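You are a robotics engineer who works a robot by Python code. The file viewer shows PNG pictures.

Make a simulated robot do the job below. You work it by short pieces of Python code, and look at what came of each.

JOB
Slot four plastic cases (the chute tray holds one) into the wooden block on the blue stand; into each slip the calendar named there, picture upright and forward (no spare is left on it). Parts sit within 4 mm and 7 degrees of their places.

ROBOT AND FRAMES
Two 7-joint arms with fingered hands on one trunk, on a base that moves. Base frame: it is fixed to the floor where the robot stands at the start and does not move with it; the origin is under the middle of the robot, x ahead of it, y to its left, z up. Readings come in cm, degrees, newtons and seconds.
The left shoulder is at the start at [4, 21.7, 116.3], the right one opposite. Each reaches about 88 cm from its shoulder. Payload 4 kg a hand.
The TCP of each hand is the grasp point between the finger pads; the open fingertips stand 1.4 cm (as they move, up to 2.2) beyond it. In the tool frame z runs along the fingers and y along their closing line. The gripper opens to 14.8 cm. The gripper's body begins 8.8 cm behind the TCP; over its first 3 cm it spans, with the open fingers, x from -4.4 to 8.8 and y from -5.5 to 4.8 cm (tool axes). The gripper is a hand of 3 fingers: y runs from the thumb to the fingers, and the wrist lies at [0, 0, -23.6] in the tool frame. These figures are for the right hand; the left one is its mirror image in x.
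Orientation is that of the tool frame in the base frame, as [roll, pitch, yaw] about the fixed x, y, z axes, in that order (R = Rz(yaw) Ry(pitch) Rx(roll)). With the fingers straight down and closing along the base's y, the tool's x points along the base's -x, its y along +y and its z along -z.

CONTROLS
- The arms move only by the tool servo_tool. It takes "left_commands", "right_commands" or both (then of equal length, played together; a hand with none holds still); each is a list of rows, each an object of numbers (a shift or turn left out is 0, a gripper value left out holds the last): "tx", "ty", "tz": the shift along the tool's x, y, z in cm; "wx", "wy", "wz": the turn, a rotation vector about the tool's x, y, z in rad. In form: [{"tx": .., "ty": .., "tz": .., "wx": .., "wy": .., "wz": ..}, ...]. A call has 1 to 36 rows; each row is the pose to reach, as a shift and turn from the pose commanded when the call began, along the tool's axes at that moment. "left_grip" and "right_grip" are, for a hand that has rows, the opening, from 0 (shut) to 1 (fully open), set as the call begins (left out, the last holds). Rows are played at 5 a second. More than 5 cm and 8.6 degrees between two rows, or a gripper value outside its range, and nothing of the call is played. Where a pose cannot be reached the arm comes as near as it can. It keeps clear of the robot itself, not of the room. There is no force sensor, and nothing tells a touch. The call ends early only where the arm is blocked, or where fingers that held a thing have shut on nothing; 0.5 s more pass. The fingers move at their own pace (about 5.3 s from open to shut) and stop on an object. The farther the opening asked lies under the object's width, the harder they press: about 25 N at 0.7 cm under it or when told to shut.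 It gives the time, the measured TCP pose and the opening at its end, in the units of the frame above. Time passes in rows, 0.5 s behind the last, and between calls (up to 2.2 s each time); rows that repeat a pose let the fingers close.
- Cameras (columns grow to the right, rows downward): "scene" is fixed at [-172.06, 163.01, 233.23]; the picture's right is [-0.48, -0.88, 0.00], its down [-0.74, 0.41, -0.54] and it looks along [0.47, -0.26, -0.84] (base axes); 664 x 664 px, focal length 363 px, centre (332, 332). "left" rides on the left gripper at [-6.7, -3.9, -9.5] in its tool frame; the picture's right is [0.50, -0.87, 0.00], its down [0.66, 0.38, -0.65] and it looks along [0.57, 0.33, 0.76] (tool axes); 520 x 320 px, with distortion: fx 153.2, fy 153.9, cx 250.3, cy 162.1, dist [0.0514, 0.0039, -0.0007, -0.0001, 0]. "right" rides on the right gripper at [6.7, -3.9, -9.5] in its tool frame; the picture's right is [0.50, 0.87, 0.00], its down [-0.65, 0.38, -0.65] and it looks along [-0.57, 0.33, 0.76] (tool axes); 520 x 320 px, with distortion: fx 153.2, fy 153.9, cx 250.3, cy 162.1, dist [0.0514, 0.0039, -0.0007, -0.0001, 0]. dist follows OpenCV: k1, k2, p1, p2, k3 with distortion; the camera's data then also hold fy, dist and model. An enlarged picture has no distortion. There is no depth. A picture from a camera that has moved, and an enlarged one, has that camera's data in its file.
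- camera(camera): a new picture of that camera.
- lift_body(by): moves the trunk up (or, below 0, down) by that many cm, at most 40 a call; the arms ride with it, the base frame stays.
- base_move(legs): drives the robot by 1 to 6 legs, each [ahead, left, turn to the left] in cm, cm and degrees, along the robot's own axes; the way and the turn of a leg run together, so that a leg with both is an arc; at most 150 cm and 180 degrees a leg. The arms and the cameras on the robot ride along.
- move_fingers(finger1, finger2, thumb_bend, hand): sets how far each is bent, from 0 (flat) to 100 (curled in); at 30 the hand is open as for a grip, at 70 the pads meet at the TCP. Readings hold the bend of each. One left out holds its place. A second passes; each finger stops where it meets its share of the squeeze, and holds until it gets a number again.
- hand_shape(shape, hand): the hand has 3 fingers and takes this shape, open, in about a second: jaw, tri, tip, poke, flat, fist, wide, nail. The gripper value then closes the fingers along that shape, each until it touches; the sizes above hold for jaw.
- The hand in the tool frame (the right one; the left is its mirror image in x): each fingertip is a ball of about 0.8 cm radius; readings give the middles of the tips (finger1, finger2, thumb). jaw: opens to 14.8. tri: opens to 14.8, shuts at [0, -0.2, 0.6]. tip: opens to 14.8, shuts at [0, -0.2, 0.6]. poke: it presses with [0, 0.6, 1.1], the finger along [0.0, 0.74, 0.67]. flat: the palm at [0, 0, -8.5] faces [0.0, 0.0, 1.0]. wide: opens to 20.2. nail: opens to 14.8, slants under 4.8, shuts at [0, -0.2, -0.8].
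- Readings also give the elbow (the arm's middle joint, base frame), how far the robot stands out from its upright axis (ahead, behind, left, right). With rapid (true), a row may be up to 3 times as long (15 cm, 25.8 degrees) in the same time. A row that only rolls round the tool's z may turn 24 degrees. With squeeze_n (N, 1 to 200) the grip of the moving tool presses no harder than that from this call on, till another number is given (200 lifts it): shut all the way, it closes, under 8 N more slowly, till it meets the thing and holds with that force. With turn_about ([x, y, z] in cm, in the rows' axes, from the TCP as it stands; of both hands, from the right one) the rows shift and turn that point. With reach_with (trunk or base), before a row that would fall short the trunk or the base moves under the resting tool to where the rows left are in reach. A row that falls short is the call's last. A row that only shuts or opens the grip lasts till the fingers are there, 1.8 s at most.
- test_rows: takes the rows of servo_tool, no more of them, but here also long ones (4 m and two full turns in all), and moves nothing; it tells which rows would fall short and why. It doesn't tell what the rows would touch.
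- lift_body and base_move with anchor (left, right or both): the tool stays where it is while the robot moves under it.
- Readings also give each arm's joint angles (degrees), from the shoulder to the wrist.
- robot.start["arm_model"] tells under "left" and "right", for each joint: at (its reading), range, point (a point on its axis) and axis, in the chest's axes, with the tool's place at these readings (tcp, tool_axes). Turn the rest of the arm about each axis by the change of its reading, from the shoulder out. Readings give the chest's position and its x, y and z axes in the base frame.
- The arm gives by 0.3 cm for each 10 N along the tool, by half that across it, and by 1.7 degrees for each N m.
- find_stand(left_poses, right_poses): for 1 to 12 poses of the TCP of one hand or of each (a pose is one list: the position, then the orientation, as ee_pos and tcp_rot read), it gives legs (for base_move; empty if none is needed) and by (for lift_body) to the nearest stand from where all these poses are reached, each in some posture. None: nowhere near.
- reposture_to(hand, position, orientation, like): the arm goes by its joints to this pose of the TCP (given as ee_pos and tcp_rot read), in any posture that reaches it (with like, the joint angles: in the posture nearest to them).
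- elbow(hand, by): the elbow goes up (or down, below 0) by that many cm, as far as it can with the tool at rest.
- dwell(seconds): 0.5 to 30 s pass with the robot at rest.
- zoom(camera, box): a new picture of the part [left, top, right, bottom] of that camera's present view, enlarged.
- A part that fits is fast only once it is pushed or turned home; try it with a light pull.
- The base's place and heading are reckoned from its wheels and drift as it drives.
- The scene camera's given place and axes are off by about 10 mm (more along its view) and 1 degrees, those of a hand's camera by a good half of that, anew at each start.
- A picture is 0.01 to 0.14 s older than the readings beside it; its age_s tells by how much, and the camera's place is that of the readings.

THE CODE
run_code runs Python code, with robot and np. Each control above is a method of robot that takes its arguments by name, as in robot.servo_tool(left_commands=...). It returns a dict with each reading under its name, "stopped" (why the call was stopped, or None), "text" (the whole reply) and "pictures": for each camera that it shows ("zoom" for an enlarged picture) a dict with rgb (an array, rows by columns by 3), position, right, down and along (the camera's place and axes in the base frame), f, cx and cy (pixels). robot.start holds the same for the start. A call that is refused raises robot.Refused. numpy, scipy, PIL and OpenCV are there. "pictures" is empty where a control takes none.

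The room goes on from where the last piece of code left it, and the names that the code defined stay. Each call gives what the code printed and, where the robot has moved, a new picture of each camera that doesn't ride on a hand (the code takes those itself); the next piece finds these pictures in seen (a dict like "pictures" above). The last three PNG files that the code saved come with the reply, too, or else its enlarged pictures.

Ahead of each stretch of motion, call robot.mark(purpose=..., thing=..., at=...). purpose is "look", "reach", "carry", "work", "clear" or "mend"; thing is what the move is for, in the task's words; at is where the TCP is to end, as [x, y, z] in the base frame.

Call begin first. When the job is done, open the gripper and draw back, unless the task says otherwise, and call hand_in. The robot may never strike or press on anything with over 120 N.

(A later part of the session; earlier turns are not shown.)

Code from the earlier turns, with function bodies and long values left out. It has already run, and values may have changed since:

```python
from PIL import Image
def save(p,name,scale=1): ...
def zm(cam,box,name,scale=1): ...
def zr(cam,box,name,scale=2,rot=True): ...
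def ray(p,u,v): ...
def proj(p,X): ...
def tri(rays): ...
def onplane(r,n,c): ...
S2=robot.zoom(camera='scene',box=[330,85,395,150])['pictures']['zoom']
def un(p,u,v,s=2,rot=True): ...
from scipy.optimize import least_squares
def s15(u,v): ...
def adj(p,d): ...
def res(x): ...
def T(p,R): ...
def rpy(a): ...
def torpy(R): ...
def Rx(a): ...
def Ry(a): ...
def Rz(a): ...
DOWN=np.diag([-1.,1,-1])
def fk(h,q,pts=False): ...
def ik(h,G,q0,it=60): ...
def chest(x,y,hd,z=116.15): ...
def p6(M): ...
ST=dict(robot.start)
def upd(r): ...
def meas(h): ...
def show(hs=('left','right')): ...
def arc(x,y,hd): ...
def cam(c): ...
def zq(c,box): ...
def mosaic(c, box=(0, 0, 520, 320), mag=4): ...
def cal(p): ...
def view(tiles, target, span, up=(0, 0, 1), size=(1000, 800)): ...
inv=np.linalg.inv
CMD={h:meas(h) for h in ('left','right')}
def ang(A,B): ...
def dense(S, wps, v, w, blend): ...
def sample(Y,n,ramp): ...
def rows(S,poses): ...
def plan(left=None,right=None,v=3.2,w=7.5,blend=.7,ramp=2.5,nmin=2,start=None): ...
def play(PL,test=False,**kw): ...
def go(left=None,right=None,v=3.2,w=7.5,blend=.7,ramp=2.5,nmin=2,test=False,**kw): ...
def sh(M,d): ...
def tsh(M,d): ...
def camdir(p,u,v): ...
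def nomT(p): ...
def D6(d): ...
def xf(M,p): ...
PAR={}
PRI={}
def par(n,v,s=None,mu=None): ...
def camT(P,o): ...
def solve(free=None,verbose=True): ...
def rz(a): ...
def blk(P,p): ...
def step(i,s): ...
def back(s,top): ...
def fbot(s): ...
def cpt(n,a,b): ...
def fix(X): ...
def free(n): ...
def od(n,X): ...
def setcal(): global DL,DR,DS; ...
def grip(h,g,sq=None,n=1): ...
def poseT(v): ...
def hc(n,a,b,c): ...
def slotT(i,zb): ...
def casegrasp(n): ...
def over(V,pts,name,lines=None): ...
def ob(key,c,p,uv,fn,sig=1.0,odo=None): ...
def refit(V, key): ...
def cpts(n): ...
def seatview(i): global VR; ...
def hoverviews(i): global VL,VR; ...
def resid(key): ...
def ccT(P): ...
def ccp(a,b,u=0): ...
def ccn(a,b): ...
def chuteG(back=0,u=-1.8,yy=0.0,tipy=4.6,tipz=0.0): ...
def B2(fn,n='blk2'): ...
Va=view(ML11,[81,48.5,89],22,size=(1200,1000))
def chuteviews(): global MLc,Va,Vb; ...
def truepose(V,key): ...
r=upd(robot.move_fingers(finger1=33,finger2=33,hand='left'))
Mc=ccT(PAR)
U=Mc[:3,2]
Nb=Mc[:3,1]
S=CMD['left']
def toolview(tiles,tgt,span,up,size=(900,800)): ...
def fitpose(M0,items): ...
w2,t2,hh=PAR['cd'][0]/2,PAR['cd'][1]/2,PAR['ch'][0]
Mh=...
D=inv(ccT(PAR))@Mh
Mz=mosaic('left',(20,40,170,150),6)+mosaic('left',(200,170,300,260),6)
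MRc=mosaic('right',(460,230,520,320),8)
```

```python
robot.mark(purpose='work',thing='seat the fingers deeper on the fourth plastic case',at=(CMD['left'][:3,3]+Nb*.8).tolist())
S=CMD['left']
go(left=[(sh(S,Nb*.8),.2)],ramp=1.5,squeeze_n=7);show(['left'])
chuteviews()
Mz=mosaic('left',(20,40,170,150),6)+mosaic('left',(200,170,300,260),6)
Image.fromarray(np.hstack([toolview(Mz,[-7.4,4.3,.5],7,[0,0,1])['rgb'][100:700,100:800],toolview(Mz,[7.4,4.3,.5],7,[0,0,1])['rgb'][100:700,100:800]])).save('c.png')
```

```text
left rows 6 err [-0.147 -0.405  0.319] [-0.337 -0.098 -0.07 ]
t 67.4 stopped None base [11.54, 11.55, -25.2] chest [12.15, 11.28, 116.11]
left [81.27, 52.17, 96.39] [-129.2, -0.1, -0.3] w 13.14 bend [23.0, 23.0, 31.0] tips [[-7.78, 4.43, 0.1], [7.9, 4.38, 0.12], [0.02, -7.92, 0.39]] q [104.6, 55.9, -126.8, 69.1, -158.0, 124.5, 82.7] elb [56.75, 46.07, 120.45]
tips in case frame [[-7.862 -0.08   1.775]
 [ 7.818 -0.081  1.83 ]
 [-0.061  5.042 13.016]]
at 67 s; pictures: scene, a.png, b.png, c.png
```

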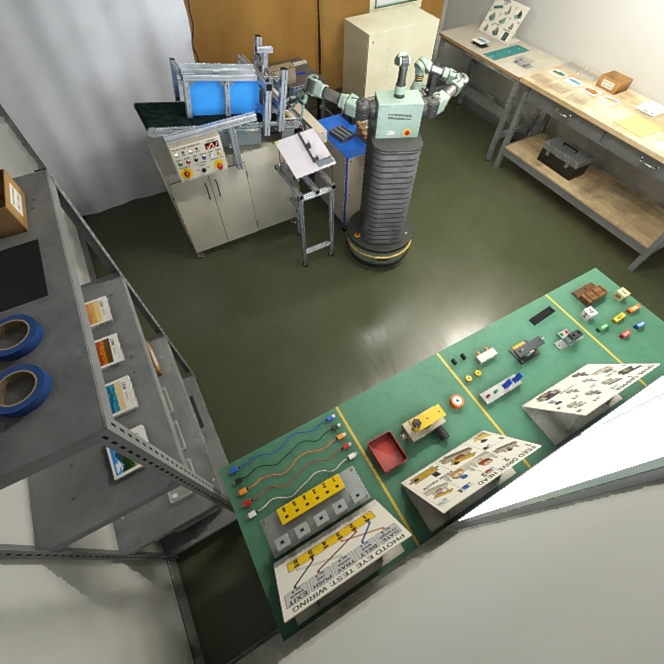

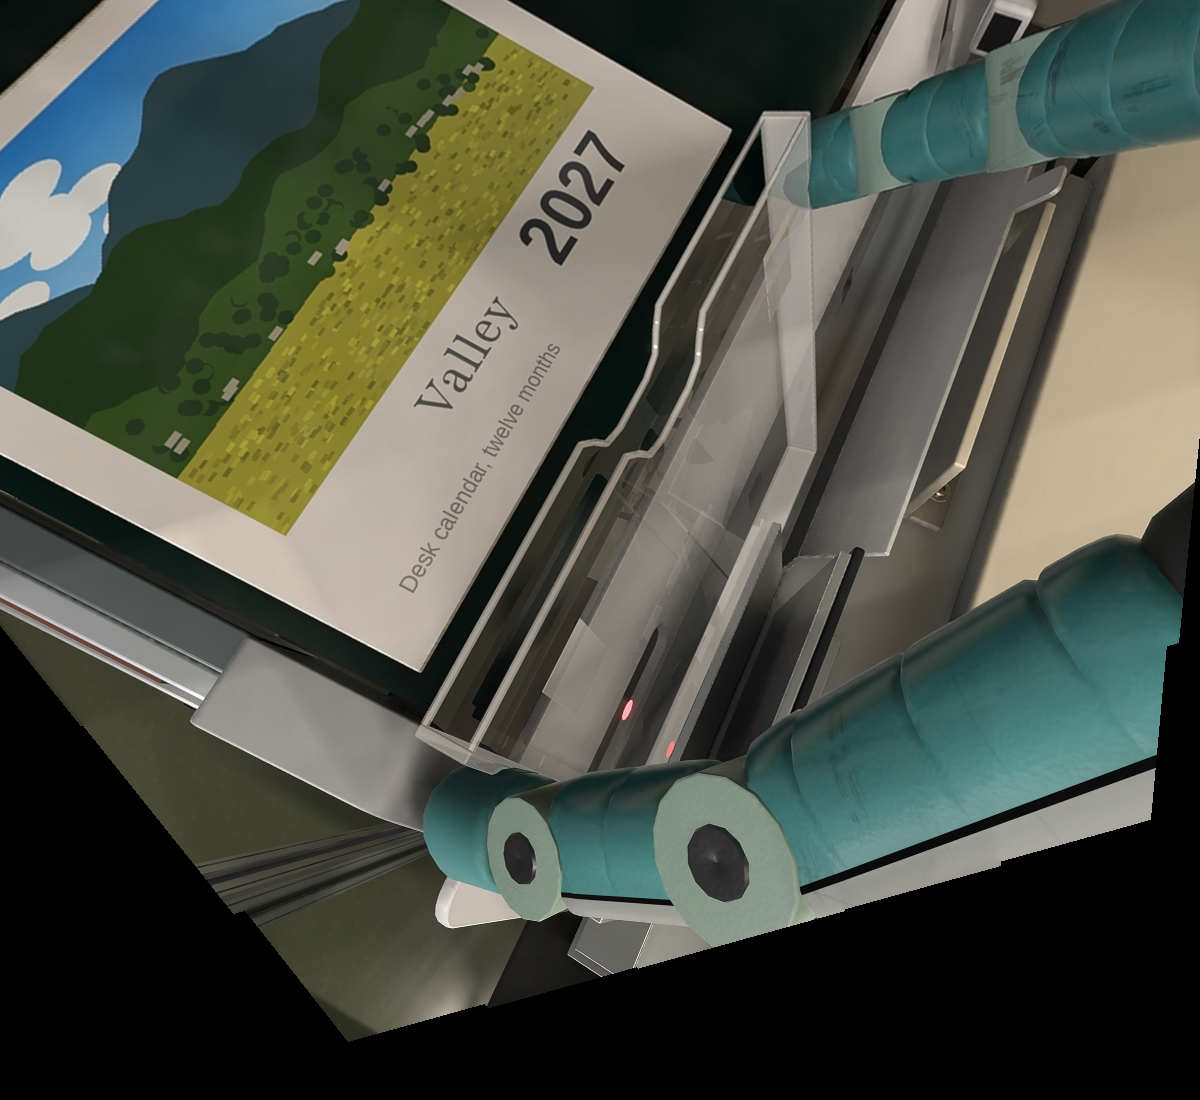

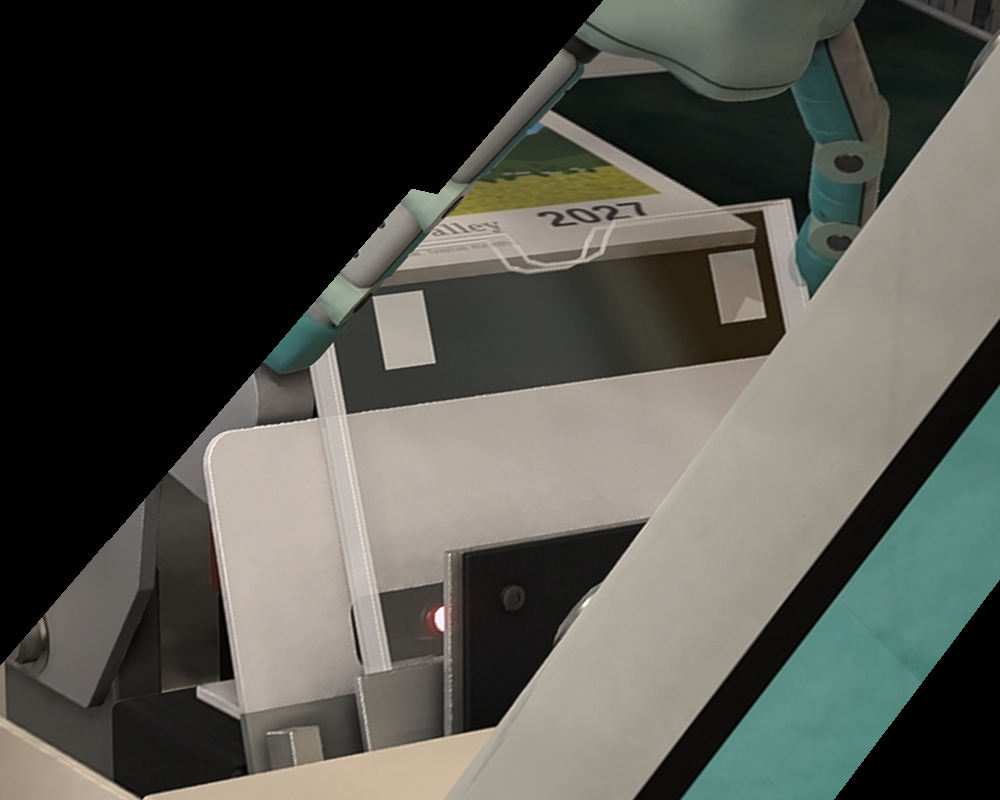

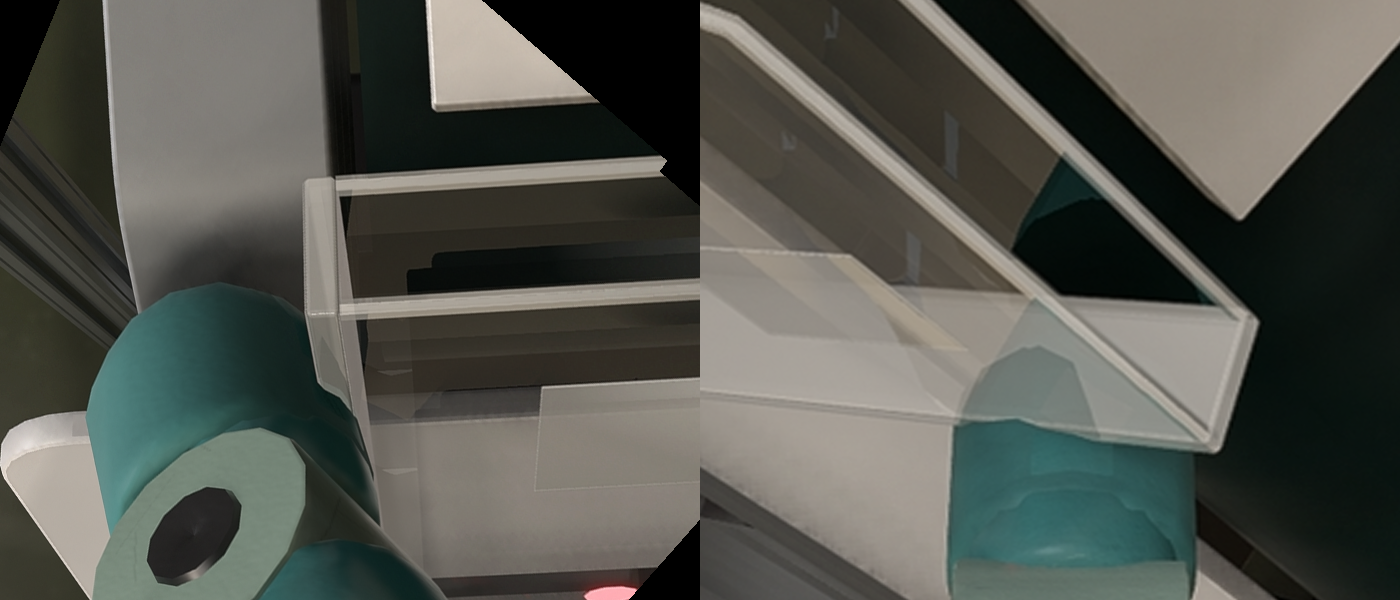

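```python
Mh=fitpose(sh(ccT(PAR),U*3.6),[(Va,(467,764),[-w2,-t2,0]),(Va,(415,735),[-w2,t2,0]),(Va,(810,112),[w2,-t2,0]),(Va,(763,111),[w2,t2,0]),(Va,(816,451),[w2,-t2,-hh])])
D=inv(ccT(PAR))@Mh;print('vs start',D[:3,3],torpy(D));print('tips in held case frame',xf(inv(Mh)@meas('left'),ST['left_fingertips']))
def pinchview(name):
    Mz=mosaic('left',(20,40,170,150),6)+mosaic('left',(200,170,300,260),6)
    Image.fromarray(np.hstack([toolview(Mz,[-7.4,4.3,.5],7,[0,0,1])['rgb'][100:700,100:800],toolview(Mz,[7.4,4.3,.5],7,[0,0,1])['rgb'][100:700,100:800]])).save(name)
S=CMD['left']
go(left=[(sh(S,Nb*.35),.1)],ramp=1);show(['left']);pinchview('a.png')
robot.mark(purpose='carry',thing='fourth plastic case from the chute tray into the DUNES slot',at=[69.0,-4.2,93.5])
S=CMD['left']
go(left=[(sh(S,-Nb*.7+U*.2),.4),(sh(S,-Nb*1.0+U*1.2),.5)],ramp=1.5,squeeze_n=12);show(['left'])
pinchview('b.png')
MLc=mosaic('left',(0,0,390,320),mag=4)
Va=view(MLc,xf(meas('left'),[-3,4.5,0]),24,size=(1200,1100));save(Va,'c.png')
```

```text
fit px [0.2 0.2 0.6 0.7 0.1]
vs start [-0.101  0.113  3.755] [-2.84   0.39   0.413]
tips in held case frame [[-7.748 -0.036 -2.038]
 [ 7.931 -0.158 -1.881]
 [ 0.012  4.464  9.494]]
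left rows 5 err [-0.188 -0.442  0.255] [-0.537 -0.098 -0.071]
t 68.6 stopped None base [11.54, 11.56, -25.2] chest [12.14, 11.28, 116.11]
left [81.23, 52.47, 96.23] [-129.4, -0.1, -0.3] w 13.2 bend [23.0, 23.0, 31.0] tips [[-7.95, 4.56, -0.03], [7.9, 4.38, 0.12], [0.02, -7.92, 0.39]] q [104.5, 56.1, -126.7, 68.9, -157.9, 124.1, 82.7] elb [56.81, 46.3, 120.17]
left rows 6 err [-0.226 -0.21   0.217] [-0.137 -0.099 -0.07 ]
t 70.2 stopped None base [11.54, 11.56, -25.2] chest [12.17, 11.44, 116.13]
left [81.19, 52.07, 97.62] [-129.0, -0.1, -0.3] w 12.92 bend [23.0, 23.0, 32.0] tips [[-7.91, 4.35, 0.1], [7.9, 4.38, 0.12], [0.02, -7.69, 0.46]] q [106.7, 55.6, -128.0, 69.7, -158.4, 126.2, 81.4] elb [56.87, 46.06, 121.17]
at 70 s; pictures: scene, a.png, b.png, c.png
```

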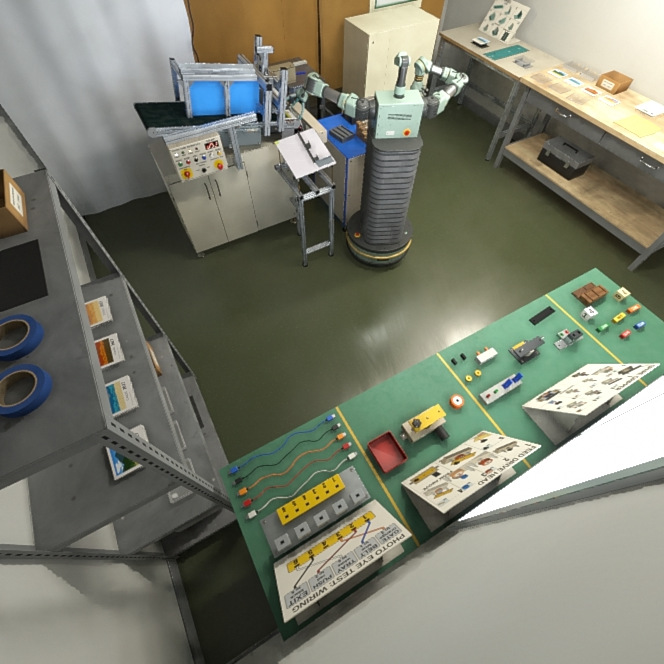

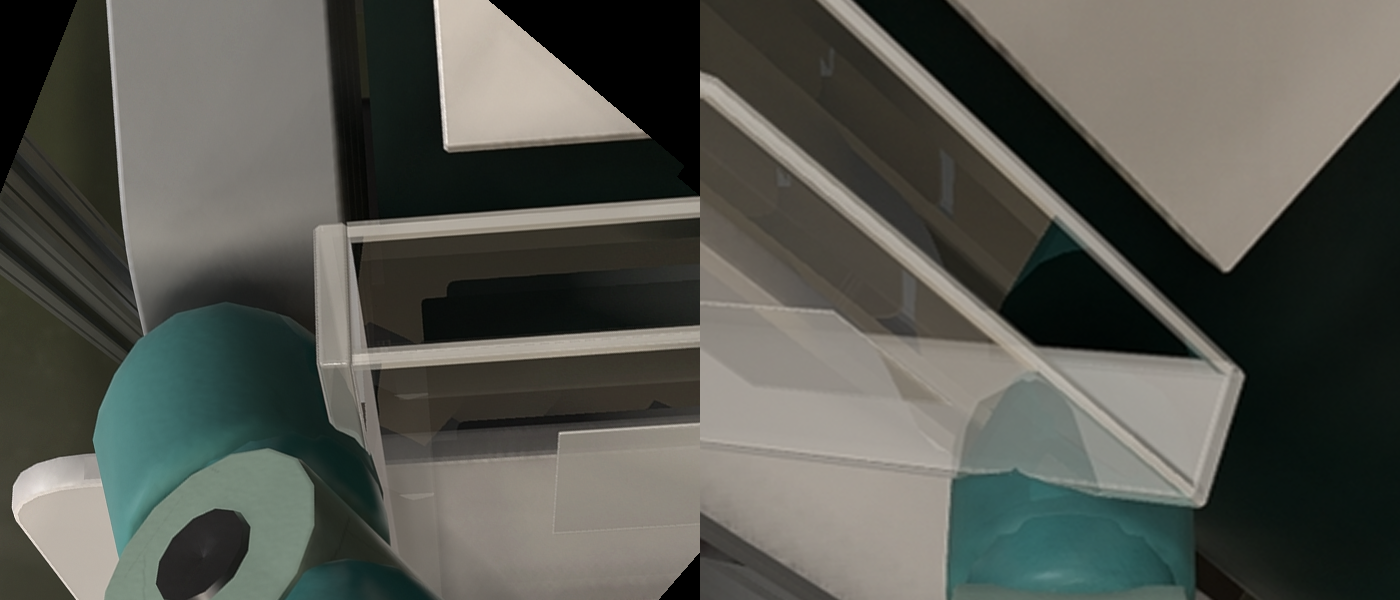

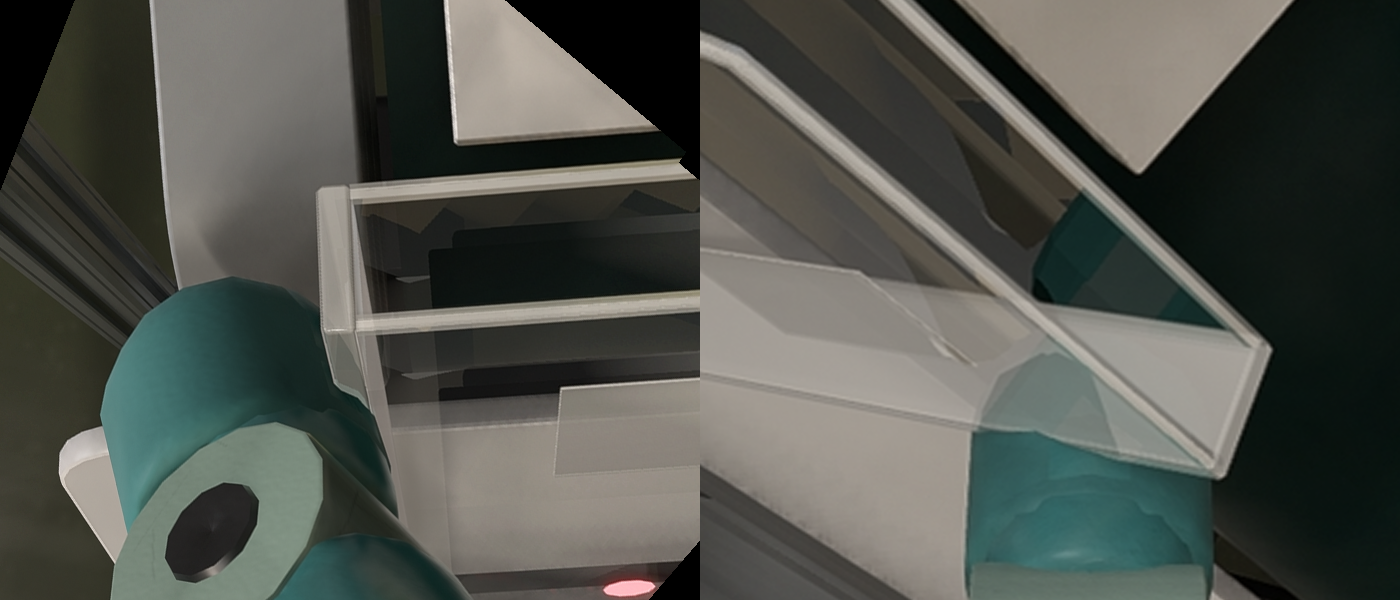

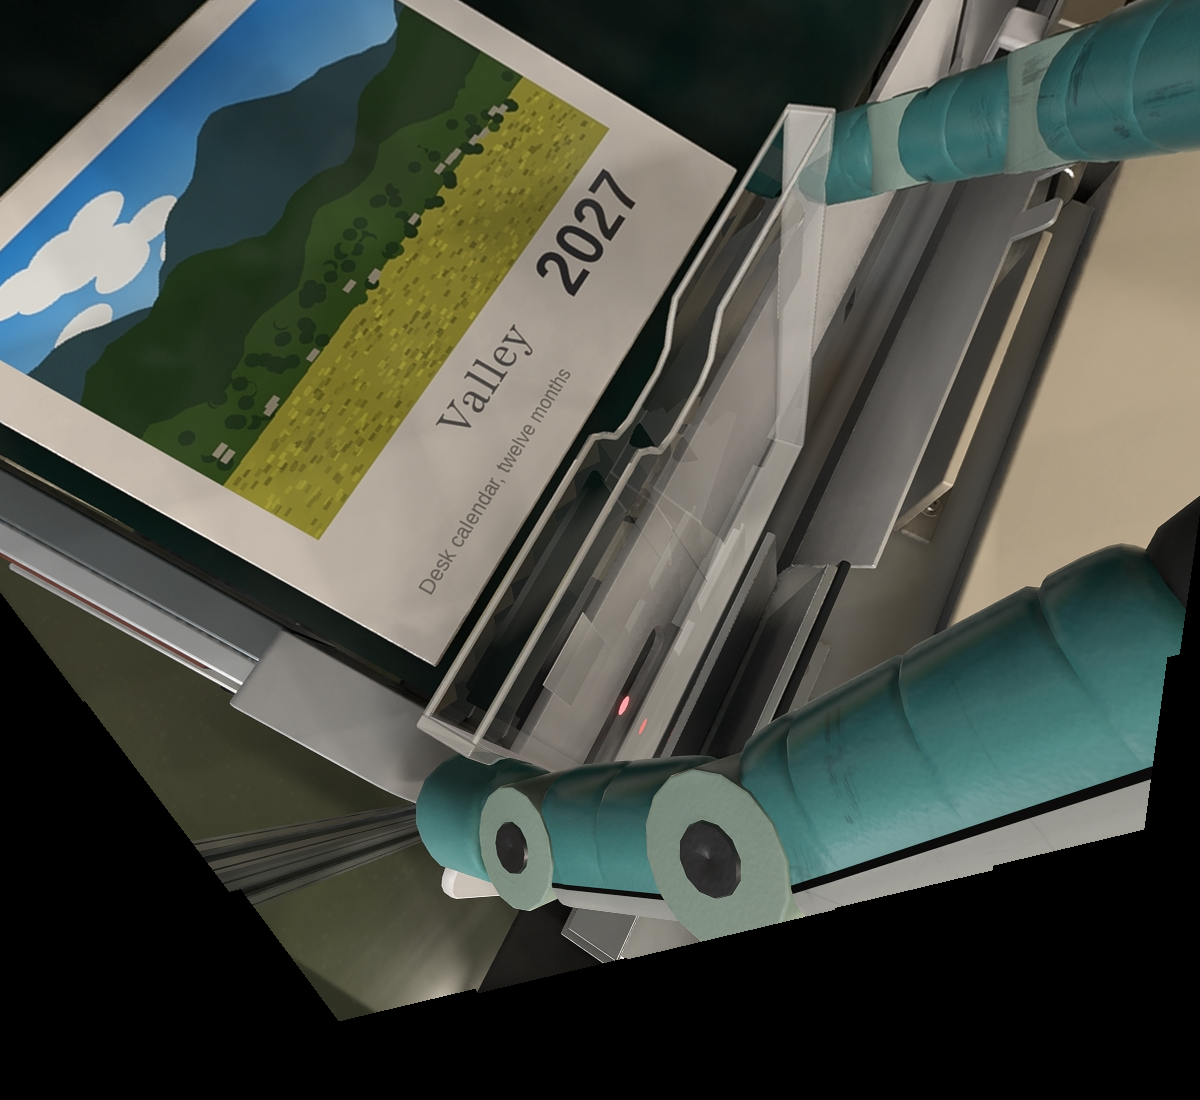

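```python
Mh=fitpose(sh(ccT(PAR),U*4.8),[(Va,(470,758),[-w2,-t2,0]),(Va,(417,724),[-w2,t2,0]),(Va,(835,108),[w2,-t2,0]),(Va,(788,104),[w2,t2,0]),(Va,(804,446),[w2,-t2,-hh])])
D=inv(ccT(PAR))@Mh;print('vs start',D[:3,3],torpy(D));tc=xf(inv(Mh)@meas('left'),ST['left_fingertips']);print('tips in held case frame',tc)
assert np.all(np.abs(tc[:2,1])<.35)
BL='blk2'
def slotT(i,zb):
    P=dict(PAR,blk=PAR[BL]);p=blk(P,[2.8+i*P['bd'][1],0,0]);return T([p[0],p[1],zb+P['ch'][0]],Rz(P['blk'][3]))
def pinchT(p,yaw,tilt=50):
    R=Rz(yaw)@Rx(tilt)@Rz(180)@DOWN;return T(np.array(p)-R@[0,4.36,.1],R)
S=CMD['left'];ps=slotT(3,84.2)[:3,3]+[.35,.1,-2.2]
PL=plan(left=[(sh(S,[0,-.7,2]),1.0),(sh(S,[0,-3,7.5]),1.6),pinchT([78,33,103],-15),pinchT([70,2,102],-80),(pinchT(ps+[.5,0,4],-89.4),2.2),(pinchT(ps,-89.4),1.3)],v=3,w=6,blend=1.0,ramp=3)
for M in PL['left'][::2]: print(xf(M,[0,4.36,.1]),torpy(M)[2].round(),xf(M,[0,-7.7,.5]))
r=play(PL,test=True);assert 'every row is in reach' in r['text']
```

```text
fit px [1.  1.1 0.8 0.7 0.1]
vs start [-0.043 -0.46   4.989] [1.333 0.498 0.414]
tips in held case frame [[-8.011  0.002 -2.062]
 [ 7.798 -0.143 -1.939]
 [-0.139  5.225  8.835]]
[81.406 49.567 94.102] -0.0 [ 81.437  57.445 103.242]
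[81.406 49.093 95.412] -0.0 [ 81.437  56.972 104.552]
[81.404 48.099 97.891] -0.0 [ 81.437  55.977 107.03 ]
[ 81.254  46.427 100.519] -1.0 [ 81.377  54.313 109.651]
[ 80.296  42.185 101.907] -5.0 [ 80.999  50.091 110.996]
[ 78.886  36.546 102.571] -11.0 [ 80.457  44.4   111.595]
[ 77.403  30.893 102.878] -20.0 [ 80.106  38.479 111.864]
[ 75.877  25.345 102.76 ] -31.0 [ 79.976  32.284 111.742]
[ 74.396  19.892 102.587] -42.0 [ 79.776  25.893 111.568]
[ 72.986  14.518 102.413] -53.0 [ 79.437  19.347 111.394]
[ 71.66    9.209 102.237] -64.0 [ 78.933  12.679 111.219]
[ 70.44    4.072 101.933] -75.0 [ 78.237   6.105 110.914]
[ 69.364  -0.087 100.655] -83.0 [ 77.364   0.878 109.636]
[68.45  -3.095 98.589] -88.0 [ 76.503  -2.792 107.57 ]
[67.943 -4.066 96.2  ] -89.0 [ 76.001  -3.974 105.181]
[67.725 -4.103 94.523] -89.0 [ 75.783  -4.019 103.504]
32 every row is in reach
left fingertips at the last pose, as now bent (base frame): [[67.4, 3.7, 94.5], [67.6, -12.1, 94.4], [75.6, -4.1, 103.5]]
at 70 s; pictures: scene
```

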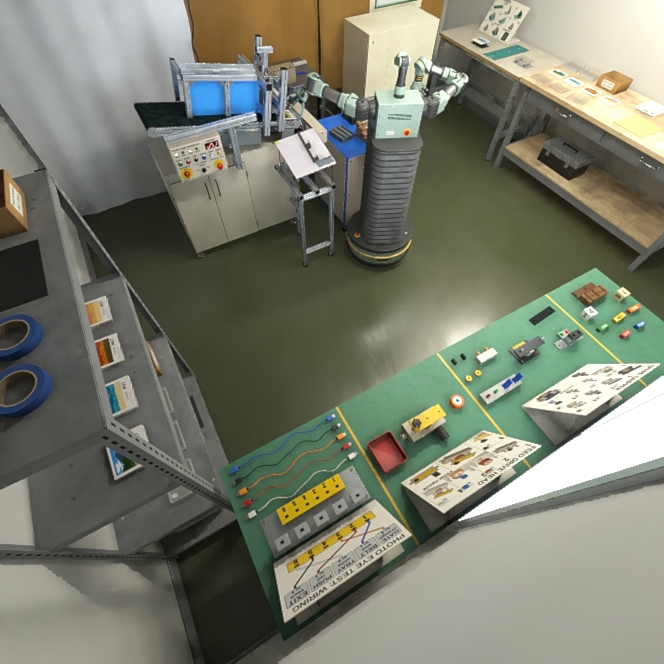

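```python
play(PL);show(['left'])
def h4views():
    global VL,VR
    ML=mosaic('left',(0,0,390,320),mag=4)
    VL=view(ML,[66.5,-1,89],36,up=(1,0,0),size=(1300,900));save(VL,'a.png')
    MR=mosaic('right',(275,130,380,300),6)
    VR=view(MR,[66,-4,87],29,size=(1100,1100));save(VR,'b.png')
h4views()
```

```text
left rows 32 err [-0.195 -0.205  0.123] [-0.002  0.2    0.   ]
t 77.8 stopped None base [11.54, 11.56, -25.2] chest [12.08, 11.2, 116.06]
left [70.23, -4.28, 97.84] [-130.2, 0.0, -89.4] w 12.92 bend [23.0, 23.0, 32.0] tips [[-7.91, 4.35, 0.1], [7.96, 4.28, 0.12], [0.02, -7.69, 0.46]] q [108.1, 13.3, -119.2, 108.0, -157.8, 106.1, 92.5] elb [58.54, 19.84, 126.01]
at 78 s; pictures: scene, a.png, b.png
```

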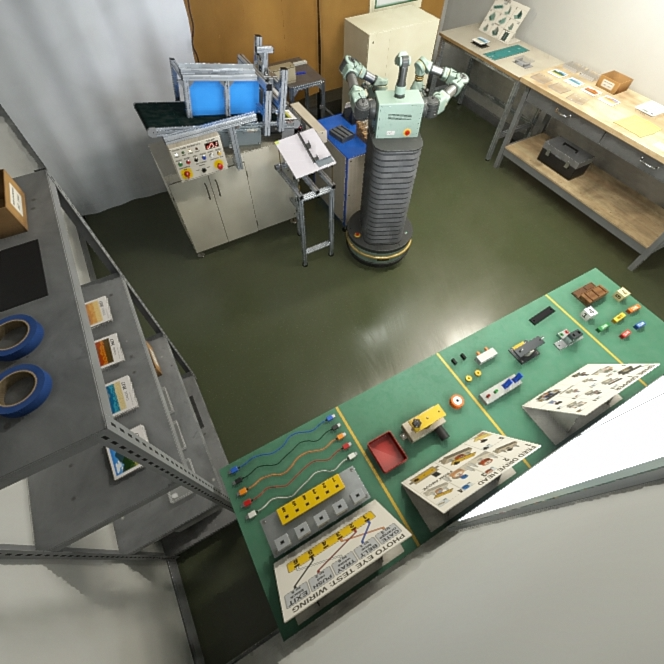

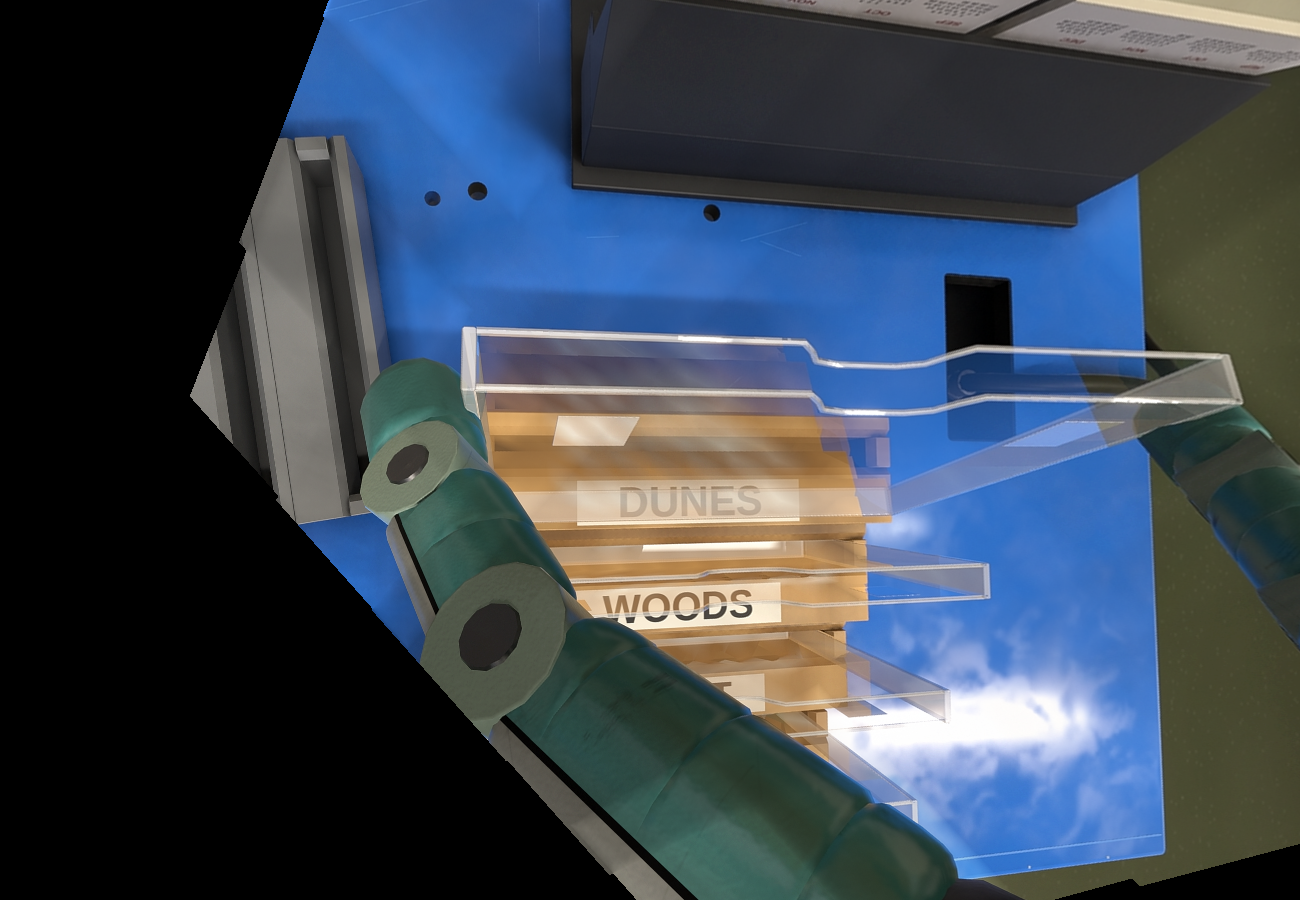

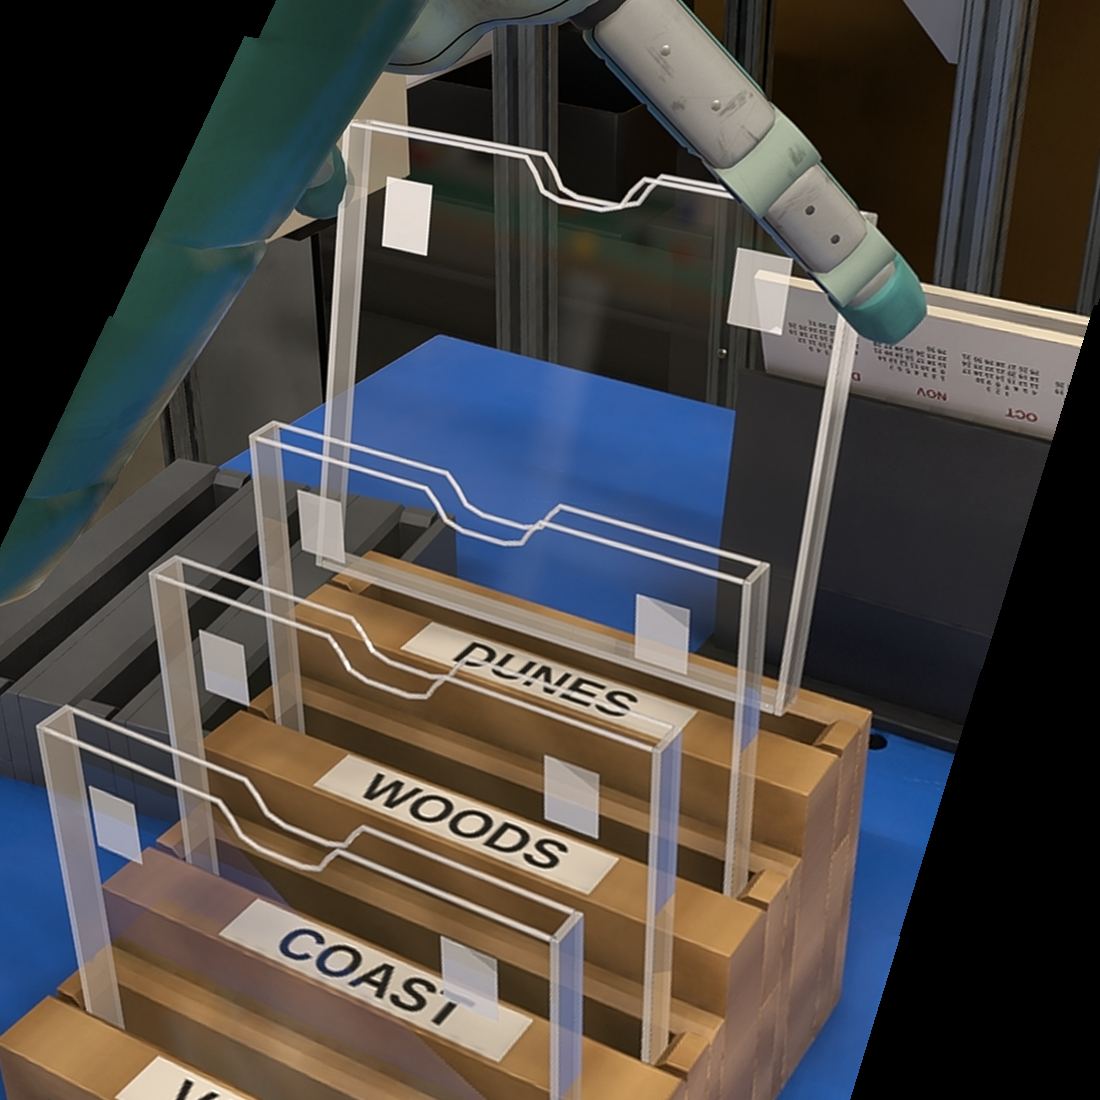

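```python
par('h4',[67.8,-4.3,96.4,0,9,0])
for i in range(3): par('t%d'%i,[54.75+4.19*i,-4.25,85.2+2*i,0,0,.6])
for uv,fn in [((462,327),hc('h4',1,1,0)),((461,391),hc('h4',-1,1,0)),((1230,354),hc('h4',1,-1,0)),((1243,404),hc('h4',-1,-1,0)),((891,516),hc('h4',-1,-1,1)),((891,522),B2(step(3,-1))),((868,621),B2(step(2,-1))),((889,417),B2(back(-1,1))),((989,562),hc('t2',1,-1,0)),((991,599),hc('t2',-1,-1,0)),((949,689),hc('t1',1,-1,0)),((950,722),hc('t1',-1,-1,0)),((917,799),hc('t0',1,-1,0)),((1270,84),free('panR'))]: ob('L14','left',VL,uv,fn,1.3)
for uv,fn in [((317,565),hc('h4',-1,1,1)),((780,716),hc('h4',-1,-1,1)),((351,121),hc('h4',-1,1,0)),((878,215),hc('h4',1,-1,0)),((728,959),B2(step(2,-1))),((810,796),B2(step(3,-1))),((872,712),B2(back(-1,1))),((104,887),B2(step(1,1))),((36,727),hc('t0',-1,1,0)),((68,705),hc('t0',1,1,0)),((556,942),hc('t0',-1,-1,0)),((583,913),hc('t0',1,-1,0)),((148,573),hc('t1',-1,1,0)),((178,555),hc('t1',1,1,0)),((660,753),hc('t1',-1,-1,0)),((683,729),hc('t1',1,-1,0)),((249,437),hc('t2',-1,1,0)),((274,421),hc('t2',1,1,0)),((750,585),hc('t2',-1,-1,0)),((770,564),hc('t2',1,-1,0))]: ob('R14','right',VR,uv,fn,1.3)
solve(verbose=False);setcal();resid('L14');resid('R14')
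for k in ['left','right','blk','blk2','bd','cd','ch','h4','t0','t1','t2','n_L14','n_R14','panR']: print(k,PAR[k])
print(slotT(3,79)[:3,3],xf(inv(poseT(PAR['h4']))@meas('left'),ST['left_fingertips']))
```

```text
L14 [0.4, 0.1, 0.6, 0.4, 1.4, 0.5, 0.9, 0.7, 0.9, 0.7, 0.3, 0.1, 0.8, 0.2]
R14 [0.9, 0.3, 2.4, 0.9, 1.8, 1.0, 1.1, 0.9, 0.5, 0.4, 0.8, 0.5, 1.0, 0.9, 0.5, 0.4, 0.2, 0.2, 0.7, 0.1]
left [ 0.072 -0.18   0.775 -0.081  0.124 -0.542]
right [-0.107 -0.498  0.308  0.478  0.044  0.147]
blk [52.895 -4.297 72.048 -0.224]
blk2 [51.951 -4.304 72.162  0.492]
bd [16.354  4.192  4.366  2.014 16.704]
cd [14.309  1.026]
ch [12.33]
h4 [67.912 -4.112 96.365 -0.077 12.052  0.572]
t0 [54.66  -4.187 85.36   0.081  0.178  0.706]
t1 [58.934 -4.153 87.38   0.351  0.266  0.871]
t2 [63.091 -4.117 89.402  0.194 -1.115  1.026]
n_L14 [ 0.053  0.002  0.024 -0.139  0.011  0.078]
n_R14 [-0.056  0.042 -0.001 -0.054  0.083 -0.109]
panR [ 84.038 -30.883  83.847]
[67.325 -4.172 91.33 ] [[-0.01   7.718 -1.955]
 [ 0.048 -8.152 -1.906]
 [ 5.991 -0.211  8.49 ]]
at 78 s; pictures: none, as the robot has not moved
```

```python
K=inv(poseT(PAR['h4']))@CMD['left']
G=slotT(3,83.3)@K
r=go(left=[G],w=3,test=True);assert 'every row is in reach' in r['text']
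go(left=[G],w=3,ramp=2);show(['left'])
h4views()
```

```text
7 every row is in reach
left fingertips at the last pose, as now bent (base frame): [[67.3, 3.6, 93.7], [67.5, -12.2, 93.8], [73.4, -4.2, 104.2]]
left rows 7 err [-0.181 -0.117  0.114] [-0.011 -0.048 -0.12 ]
t 79.5 stopped None base [11.54, 11.56, -25.2] chest [12.05, 11.15, 116.02]
left [69.32, -4.26, 97.59] [-117.9, 0.0, -89.6] w 12.92 bend [23.0, 23.0, 32.0] tips [[-7.91, 4.35, 0.1], [7.96, 4.28, 0.12], [0.02, -7.69, 0.46]] q [112.4, 3.3, -132.6, 111.9, -164.1, 109.0, 107.9] elb [55.94, 14.38, 128.24]
at 79 s; pictures: scene, a.png, b.png
```

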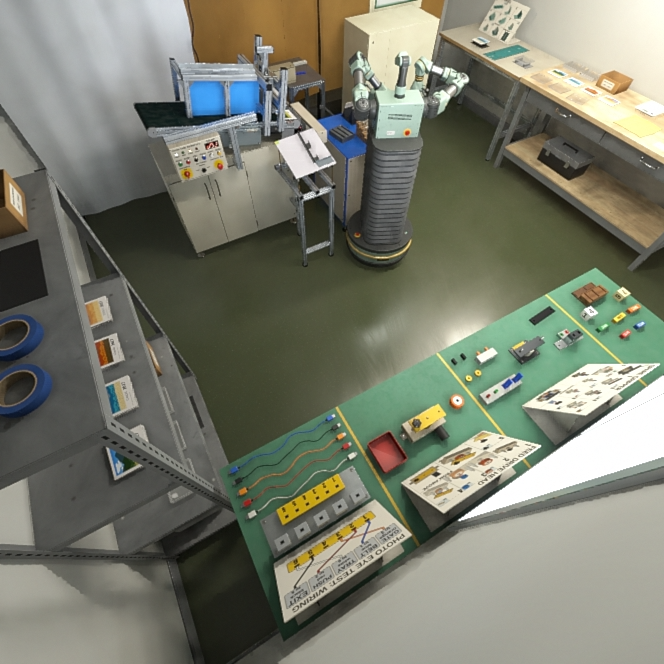

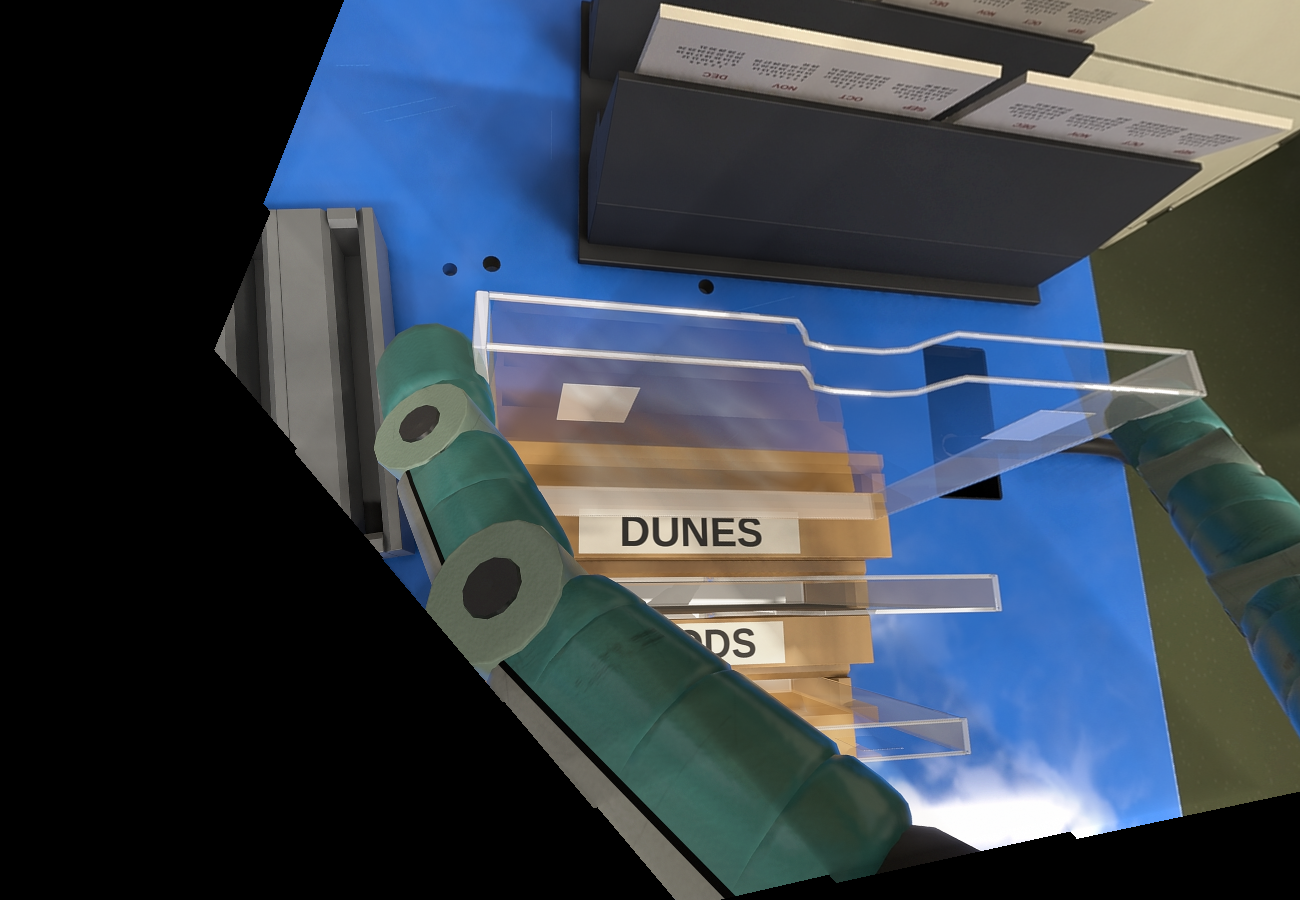

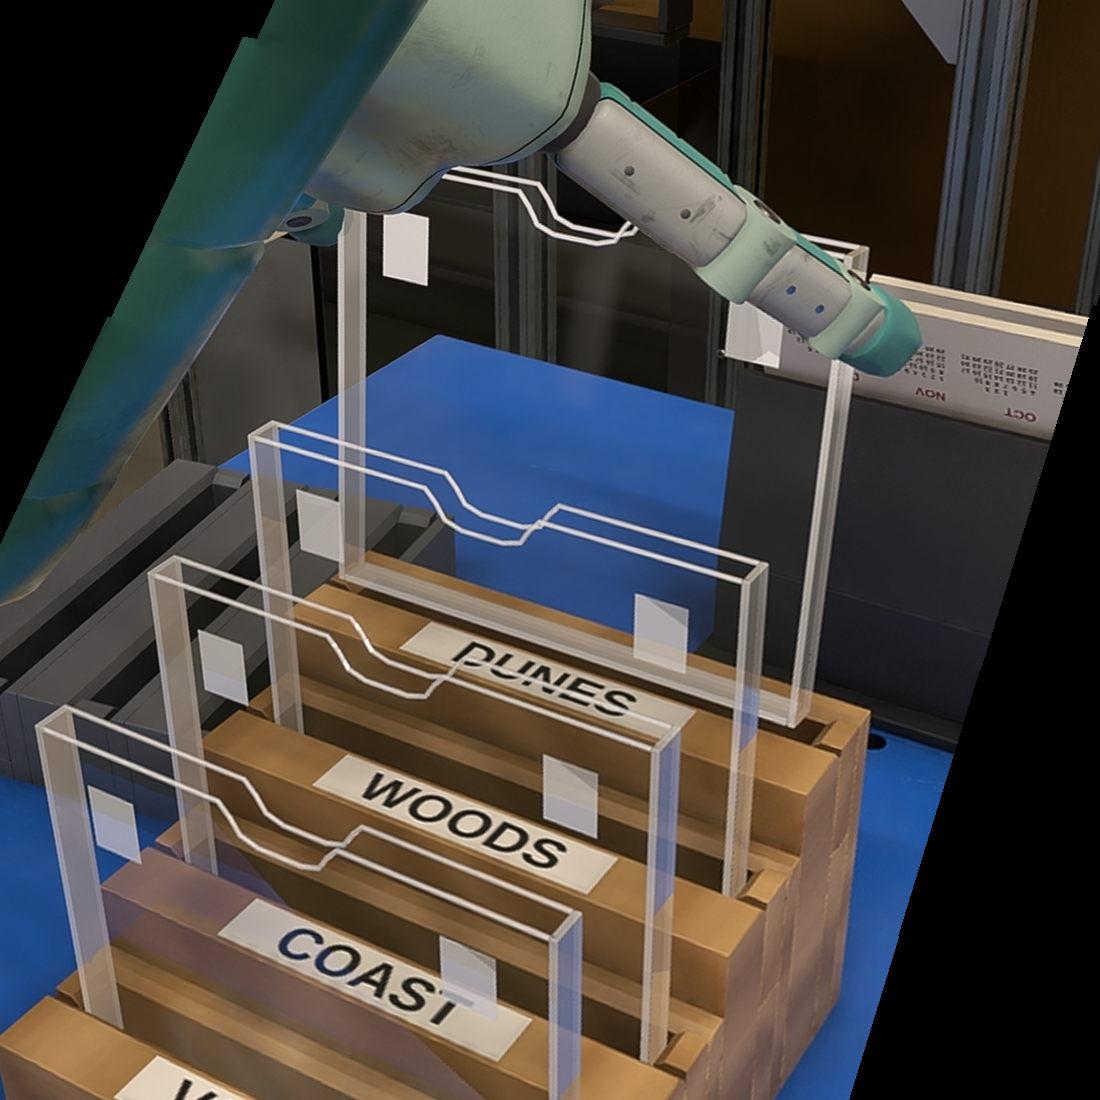

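```python
par('h5',[67.4,-4.2,95.6,0,4,.5]);par('k2R',[83,-30,87.8])
for uv,fn in [((476,291),hc('h5',1,1,0)),((473,348),hc('h5',-1,1,0)),((1193,351),hc('h5',1,-1,0)),((1208,396),hc('h5',-1,-1,0)),((874,519),hc('h5',-1,-1,1)),((892,557),B2(step(3,-1))),((874,662),B2(step(2,-1))),((883,454),B2(back(-1,1))),((998,574),hc('t2',1,-1,0)),((1002,611),hc('t2',-1,-1,0)),((967,717),hc('t1',1,-1,0)),((971,753),hc('t1',-1,-1,0)),((1201,168),free('panR')),((620,78),free('panL')),((660,15),free('k1L')),((1001,78),free('k1R')),((1027,83),free('k2L'))]: ob('L15','left',VL,uv,fn,1.3)
ob('L15','left',VL,(1292,128),free('k2R'),1.3);ob('S','scene',S2,(546,108),free('k2R'),1.5)
for uv,fn in [((339,580),hc('h5',-1,1,1)),((794,728),hc('h5',-1,-1,1)),((868,246),hc('h5',1,-1,0)),((726,959),B2(step(2,-1))),((808,796),B2(step(3,-1))),((870,712),B2(back(-1,1))),((102,887),B2(step(1,1))),((35,727),hc('t0',-1,1,0)),((554,942),hc('t0',-1,-1,0)),((248,437),hc('t2',-1,1,0)),((768,564),hc('t2',1,-1,0))]: ob('R15','right',VR,uv,fn,1.3)
PRI['blk2']=(np.array([52,-4.3,72.05,.5]),np.array([5,5,.02,5]));PRI['blk']=(np.array([52.9,-4.3,72.05,0]),np.array([5,5,.02,5]))
solve(verbose=False);setcal();resid('L15');resid('R15')
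for k in ['left','right','blk2','h5','t2','n_L15','n_R15','k1L','k1R','k2L','k2R','k3L','k3R','k4L','panL','panR']: print(k,PAR[k])
print(slotT(3,79)[:3,3],xf(inv(slotT(3,83.3)),[hc('h5',0,b,c)(PAR) for c in (0,1) for b in (1,-1)]))
```

```text
L15 [0.2, 0.5, 0.7, 0.2, 1.8, 0.3, 0.4, 0.6, 0.3, 0.1, 0.5, 0.4, 0.7, 0.5, 0.1, 0.1, 0.2, 0.2]
R15 [0.9, 0.6, 1.4, 2.0, 0.9, 0.9, 0.6, 0.2, 0.6, 0.4, 0.3]
left [ 0.06  -0.177  0.774 -0.057  0.15  -0.524]
right [-0.128 -0.509  0.326  0.474  0.056  0.141]
blk2 [51.982 -4.301 72.061  0.461]
h5 [67.52  -4.134 95.573 -0.073  5.172  0.679]
t2 [63.114 -4.132 89.323  0.168 -1.052  0.943]
n_L15 [-0.025 -0.054 -0.042 -0.034  0.032  0.038]
n_R15 [-0.029  0.032  0.049 -0.02   0.046 -0.046]
k1L [82.692 -1.812 87.81 ]
k1R [ 82.745 -15.41   87.85 ]
k2L [ 82.796 -16.625  87.813]
k2R [ 83.039 -30.183  87.821]
k3L [93.96  -1.658 83.758]
k3R [ 94.111 -15.322  83.776]
k4L [ 94.189 -16.415  83.756]
panL [83.722 -1.072 83.815]
panR [ 84.139 -30.898  83.757]
[67.357 -4.177 91.355] [[  0.136   7.199  -0.087]
 [  0.191  -7.115  -0.077]
 [ -0.977   7.186 -12.392]
 [ -0.922  -7.128 -12.381]]
at 79 s; pictures: none, as the robot has not moved
```

```python
S=CMD['left']
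W=[(sh(S,[.97,-.02,-.15]),.5),(sh(S,[.87,-.02,-1.8]),.5),(sh(S,[.08,-.02,-3.1]),.5),(sh(S,[.02,-.02,-4.25]),.5)]
r=go(left=W,ramp=1.5,blend=.4,test=True);assert 'every row is in reach' in r['text']
go(left=W,ramp=1.5,blend=.4);show(['left'])
h4views()
over(VR,list(xf(slotT(3,79.0),[[-.52,7.14,0],[-.52,-7.14,0],[.52,-7.14,0]]))+[B2(step(j,-1))(PAR) for j in range(4)],'b.png')
```

```text
13 every row is in reach
left fingertips at the last pose, as now bent (base frame): [[67.3, 3.6, 89.5], [67.5, -12.2, 89.5], [73.4, -4.2, 99.9]]
left rows 13 err [-0.231 -0.087  0.124] [ 0.089 -0.048 -0.12 ]
t 82.3 stopped None base [11.54, 11.56, -25.2] chest [12.07, 11.17, 116.04]
left [69.29, -4.25, 93.35] [-117.9, 0.1, -89.6] w 12.92 bend [23.0, 23.0, 32.0] tips [[-7.91, 4.35, 0.1], [7.96, 4.28, 0.12], [0.02, -7.69, 0.46]] q [108.9, -0.1, -137.8, 109.6, -164.6, 106.0, 114.5] elb [55.57, 12.58, 125.79]
at 82 s; pictures: scene, a.png, b.png
```

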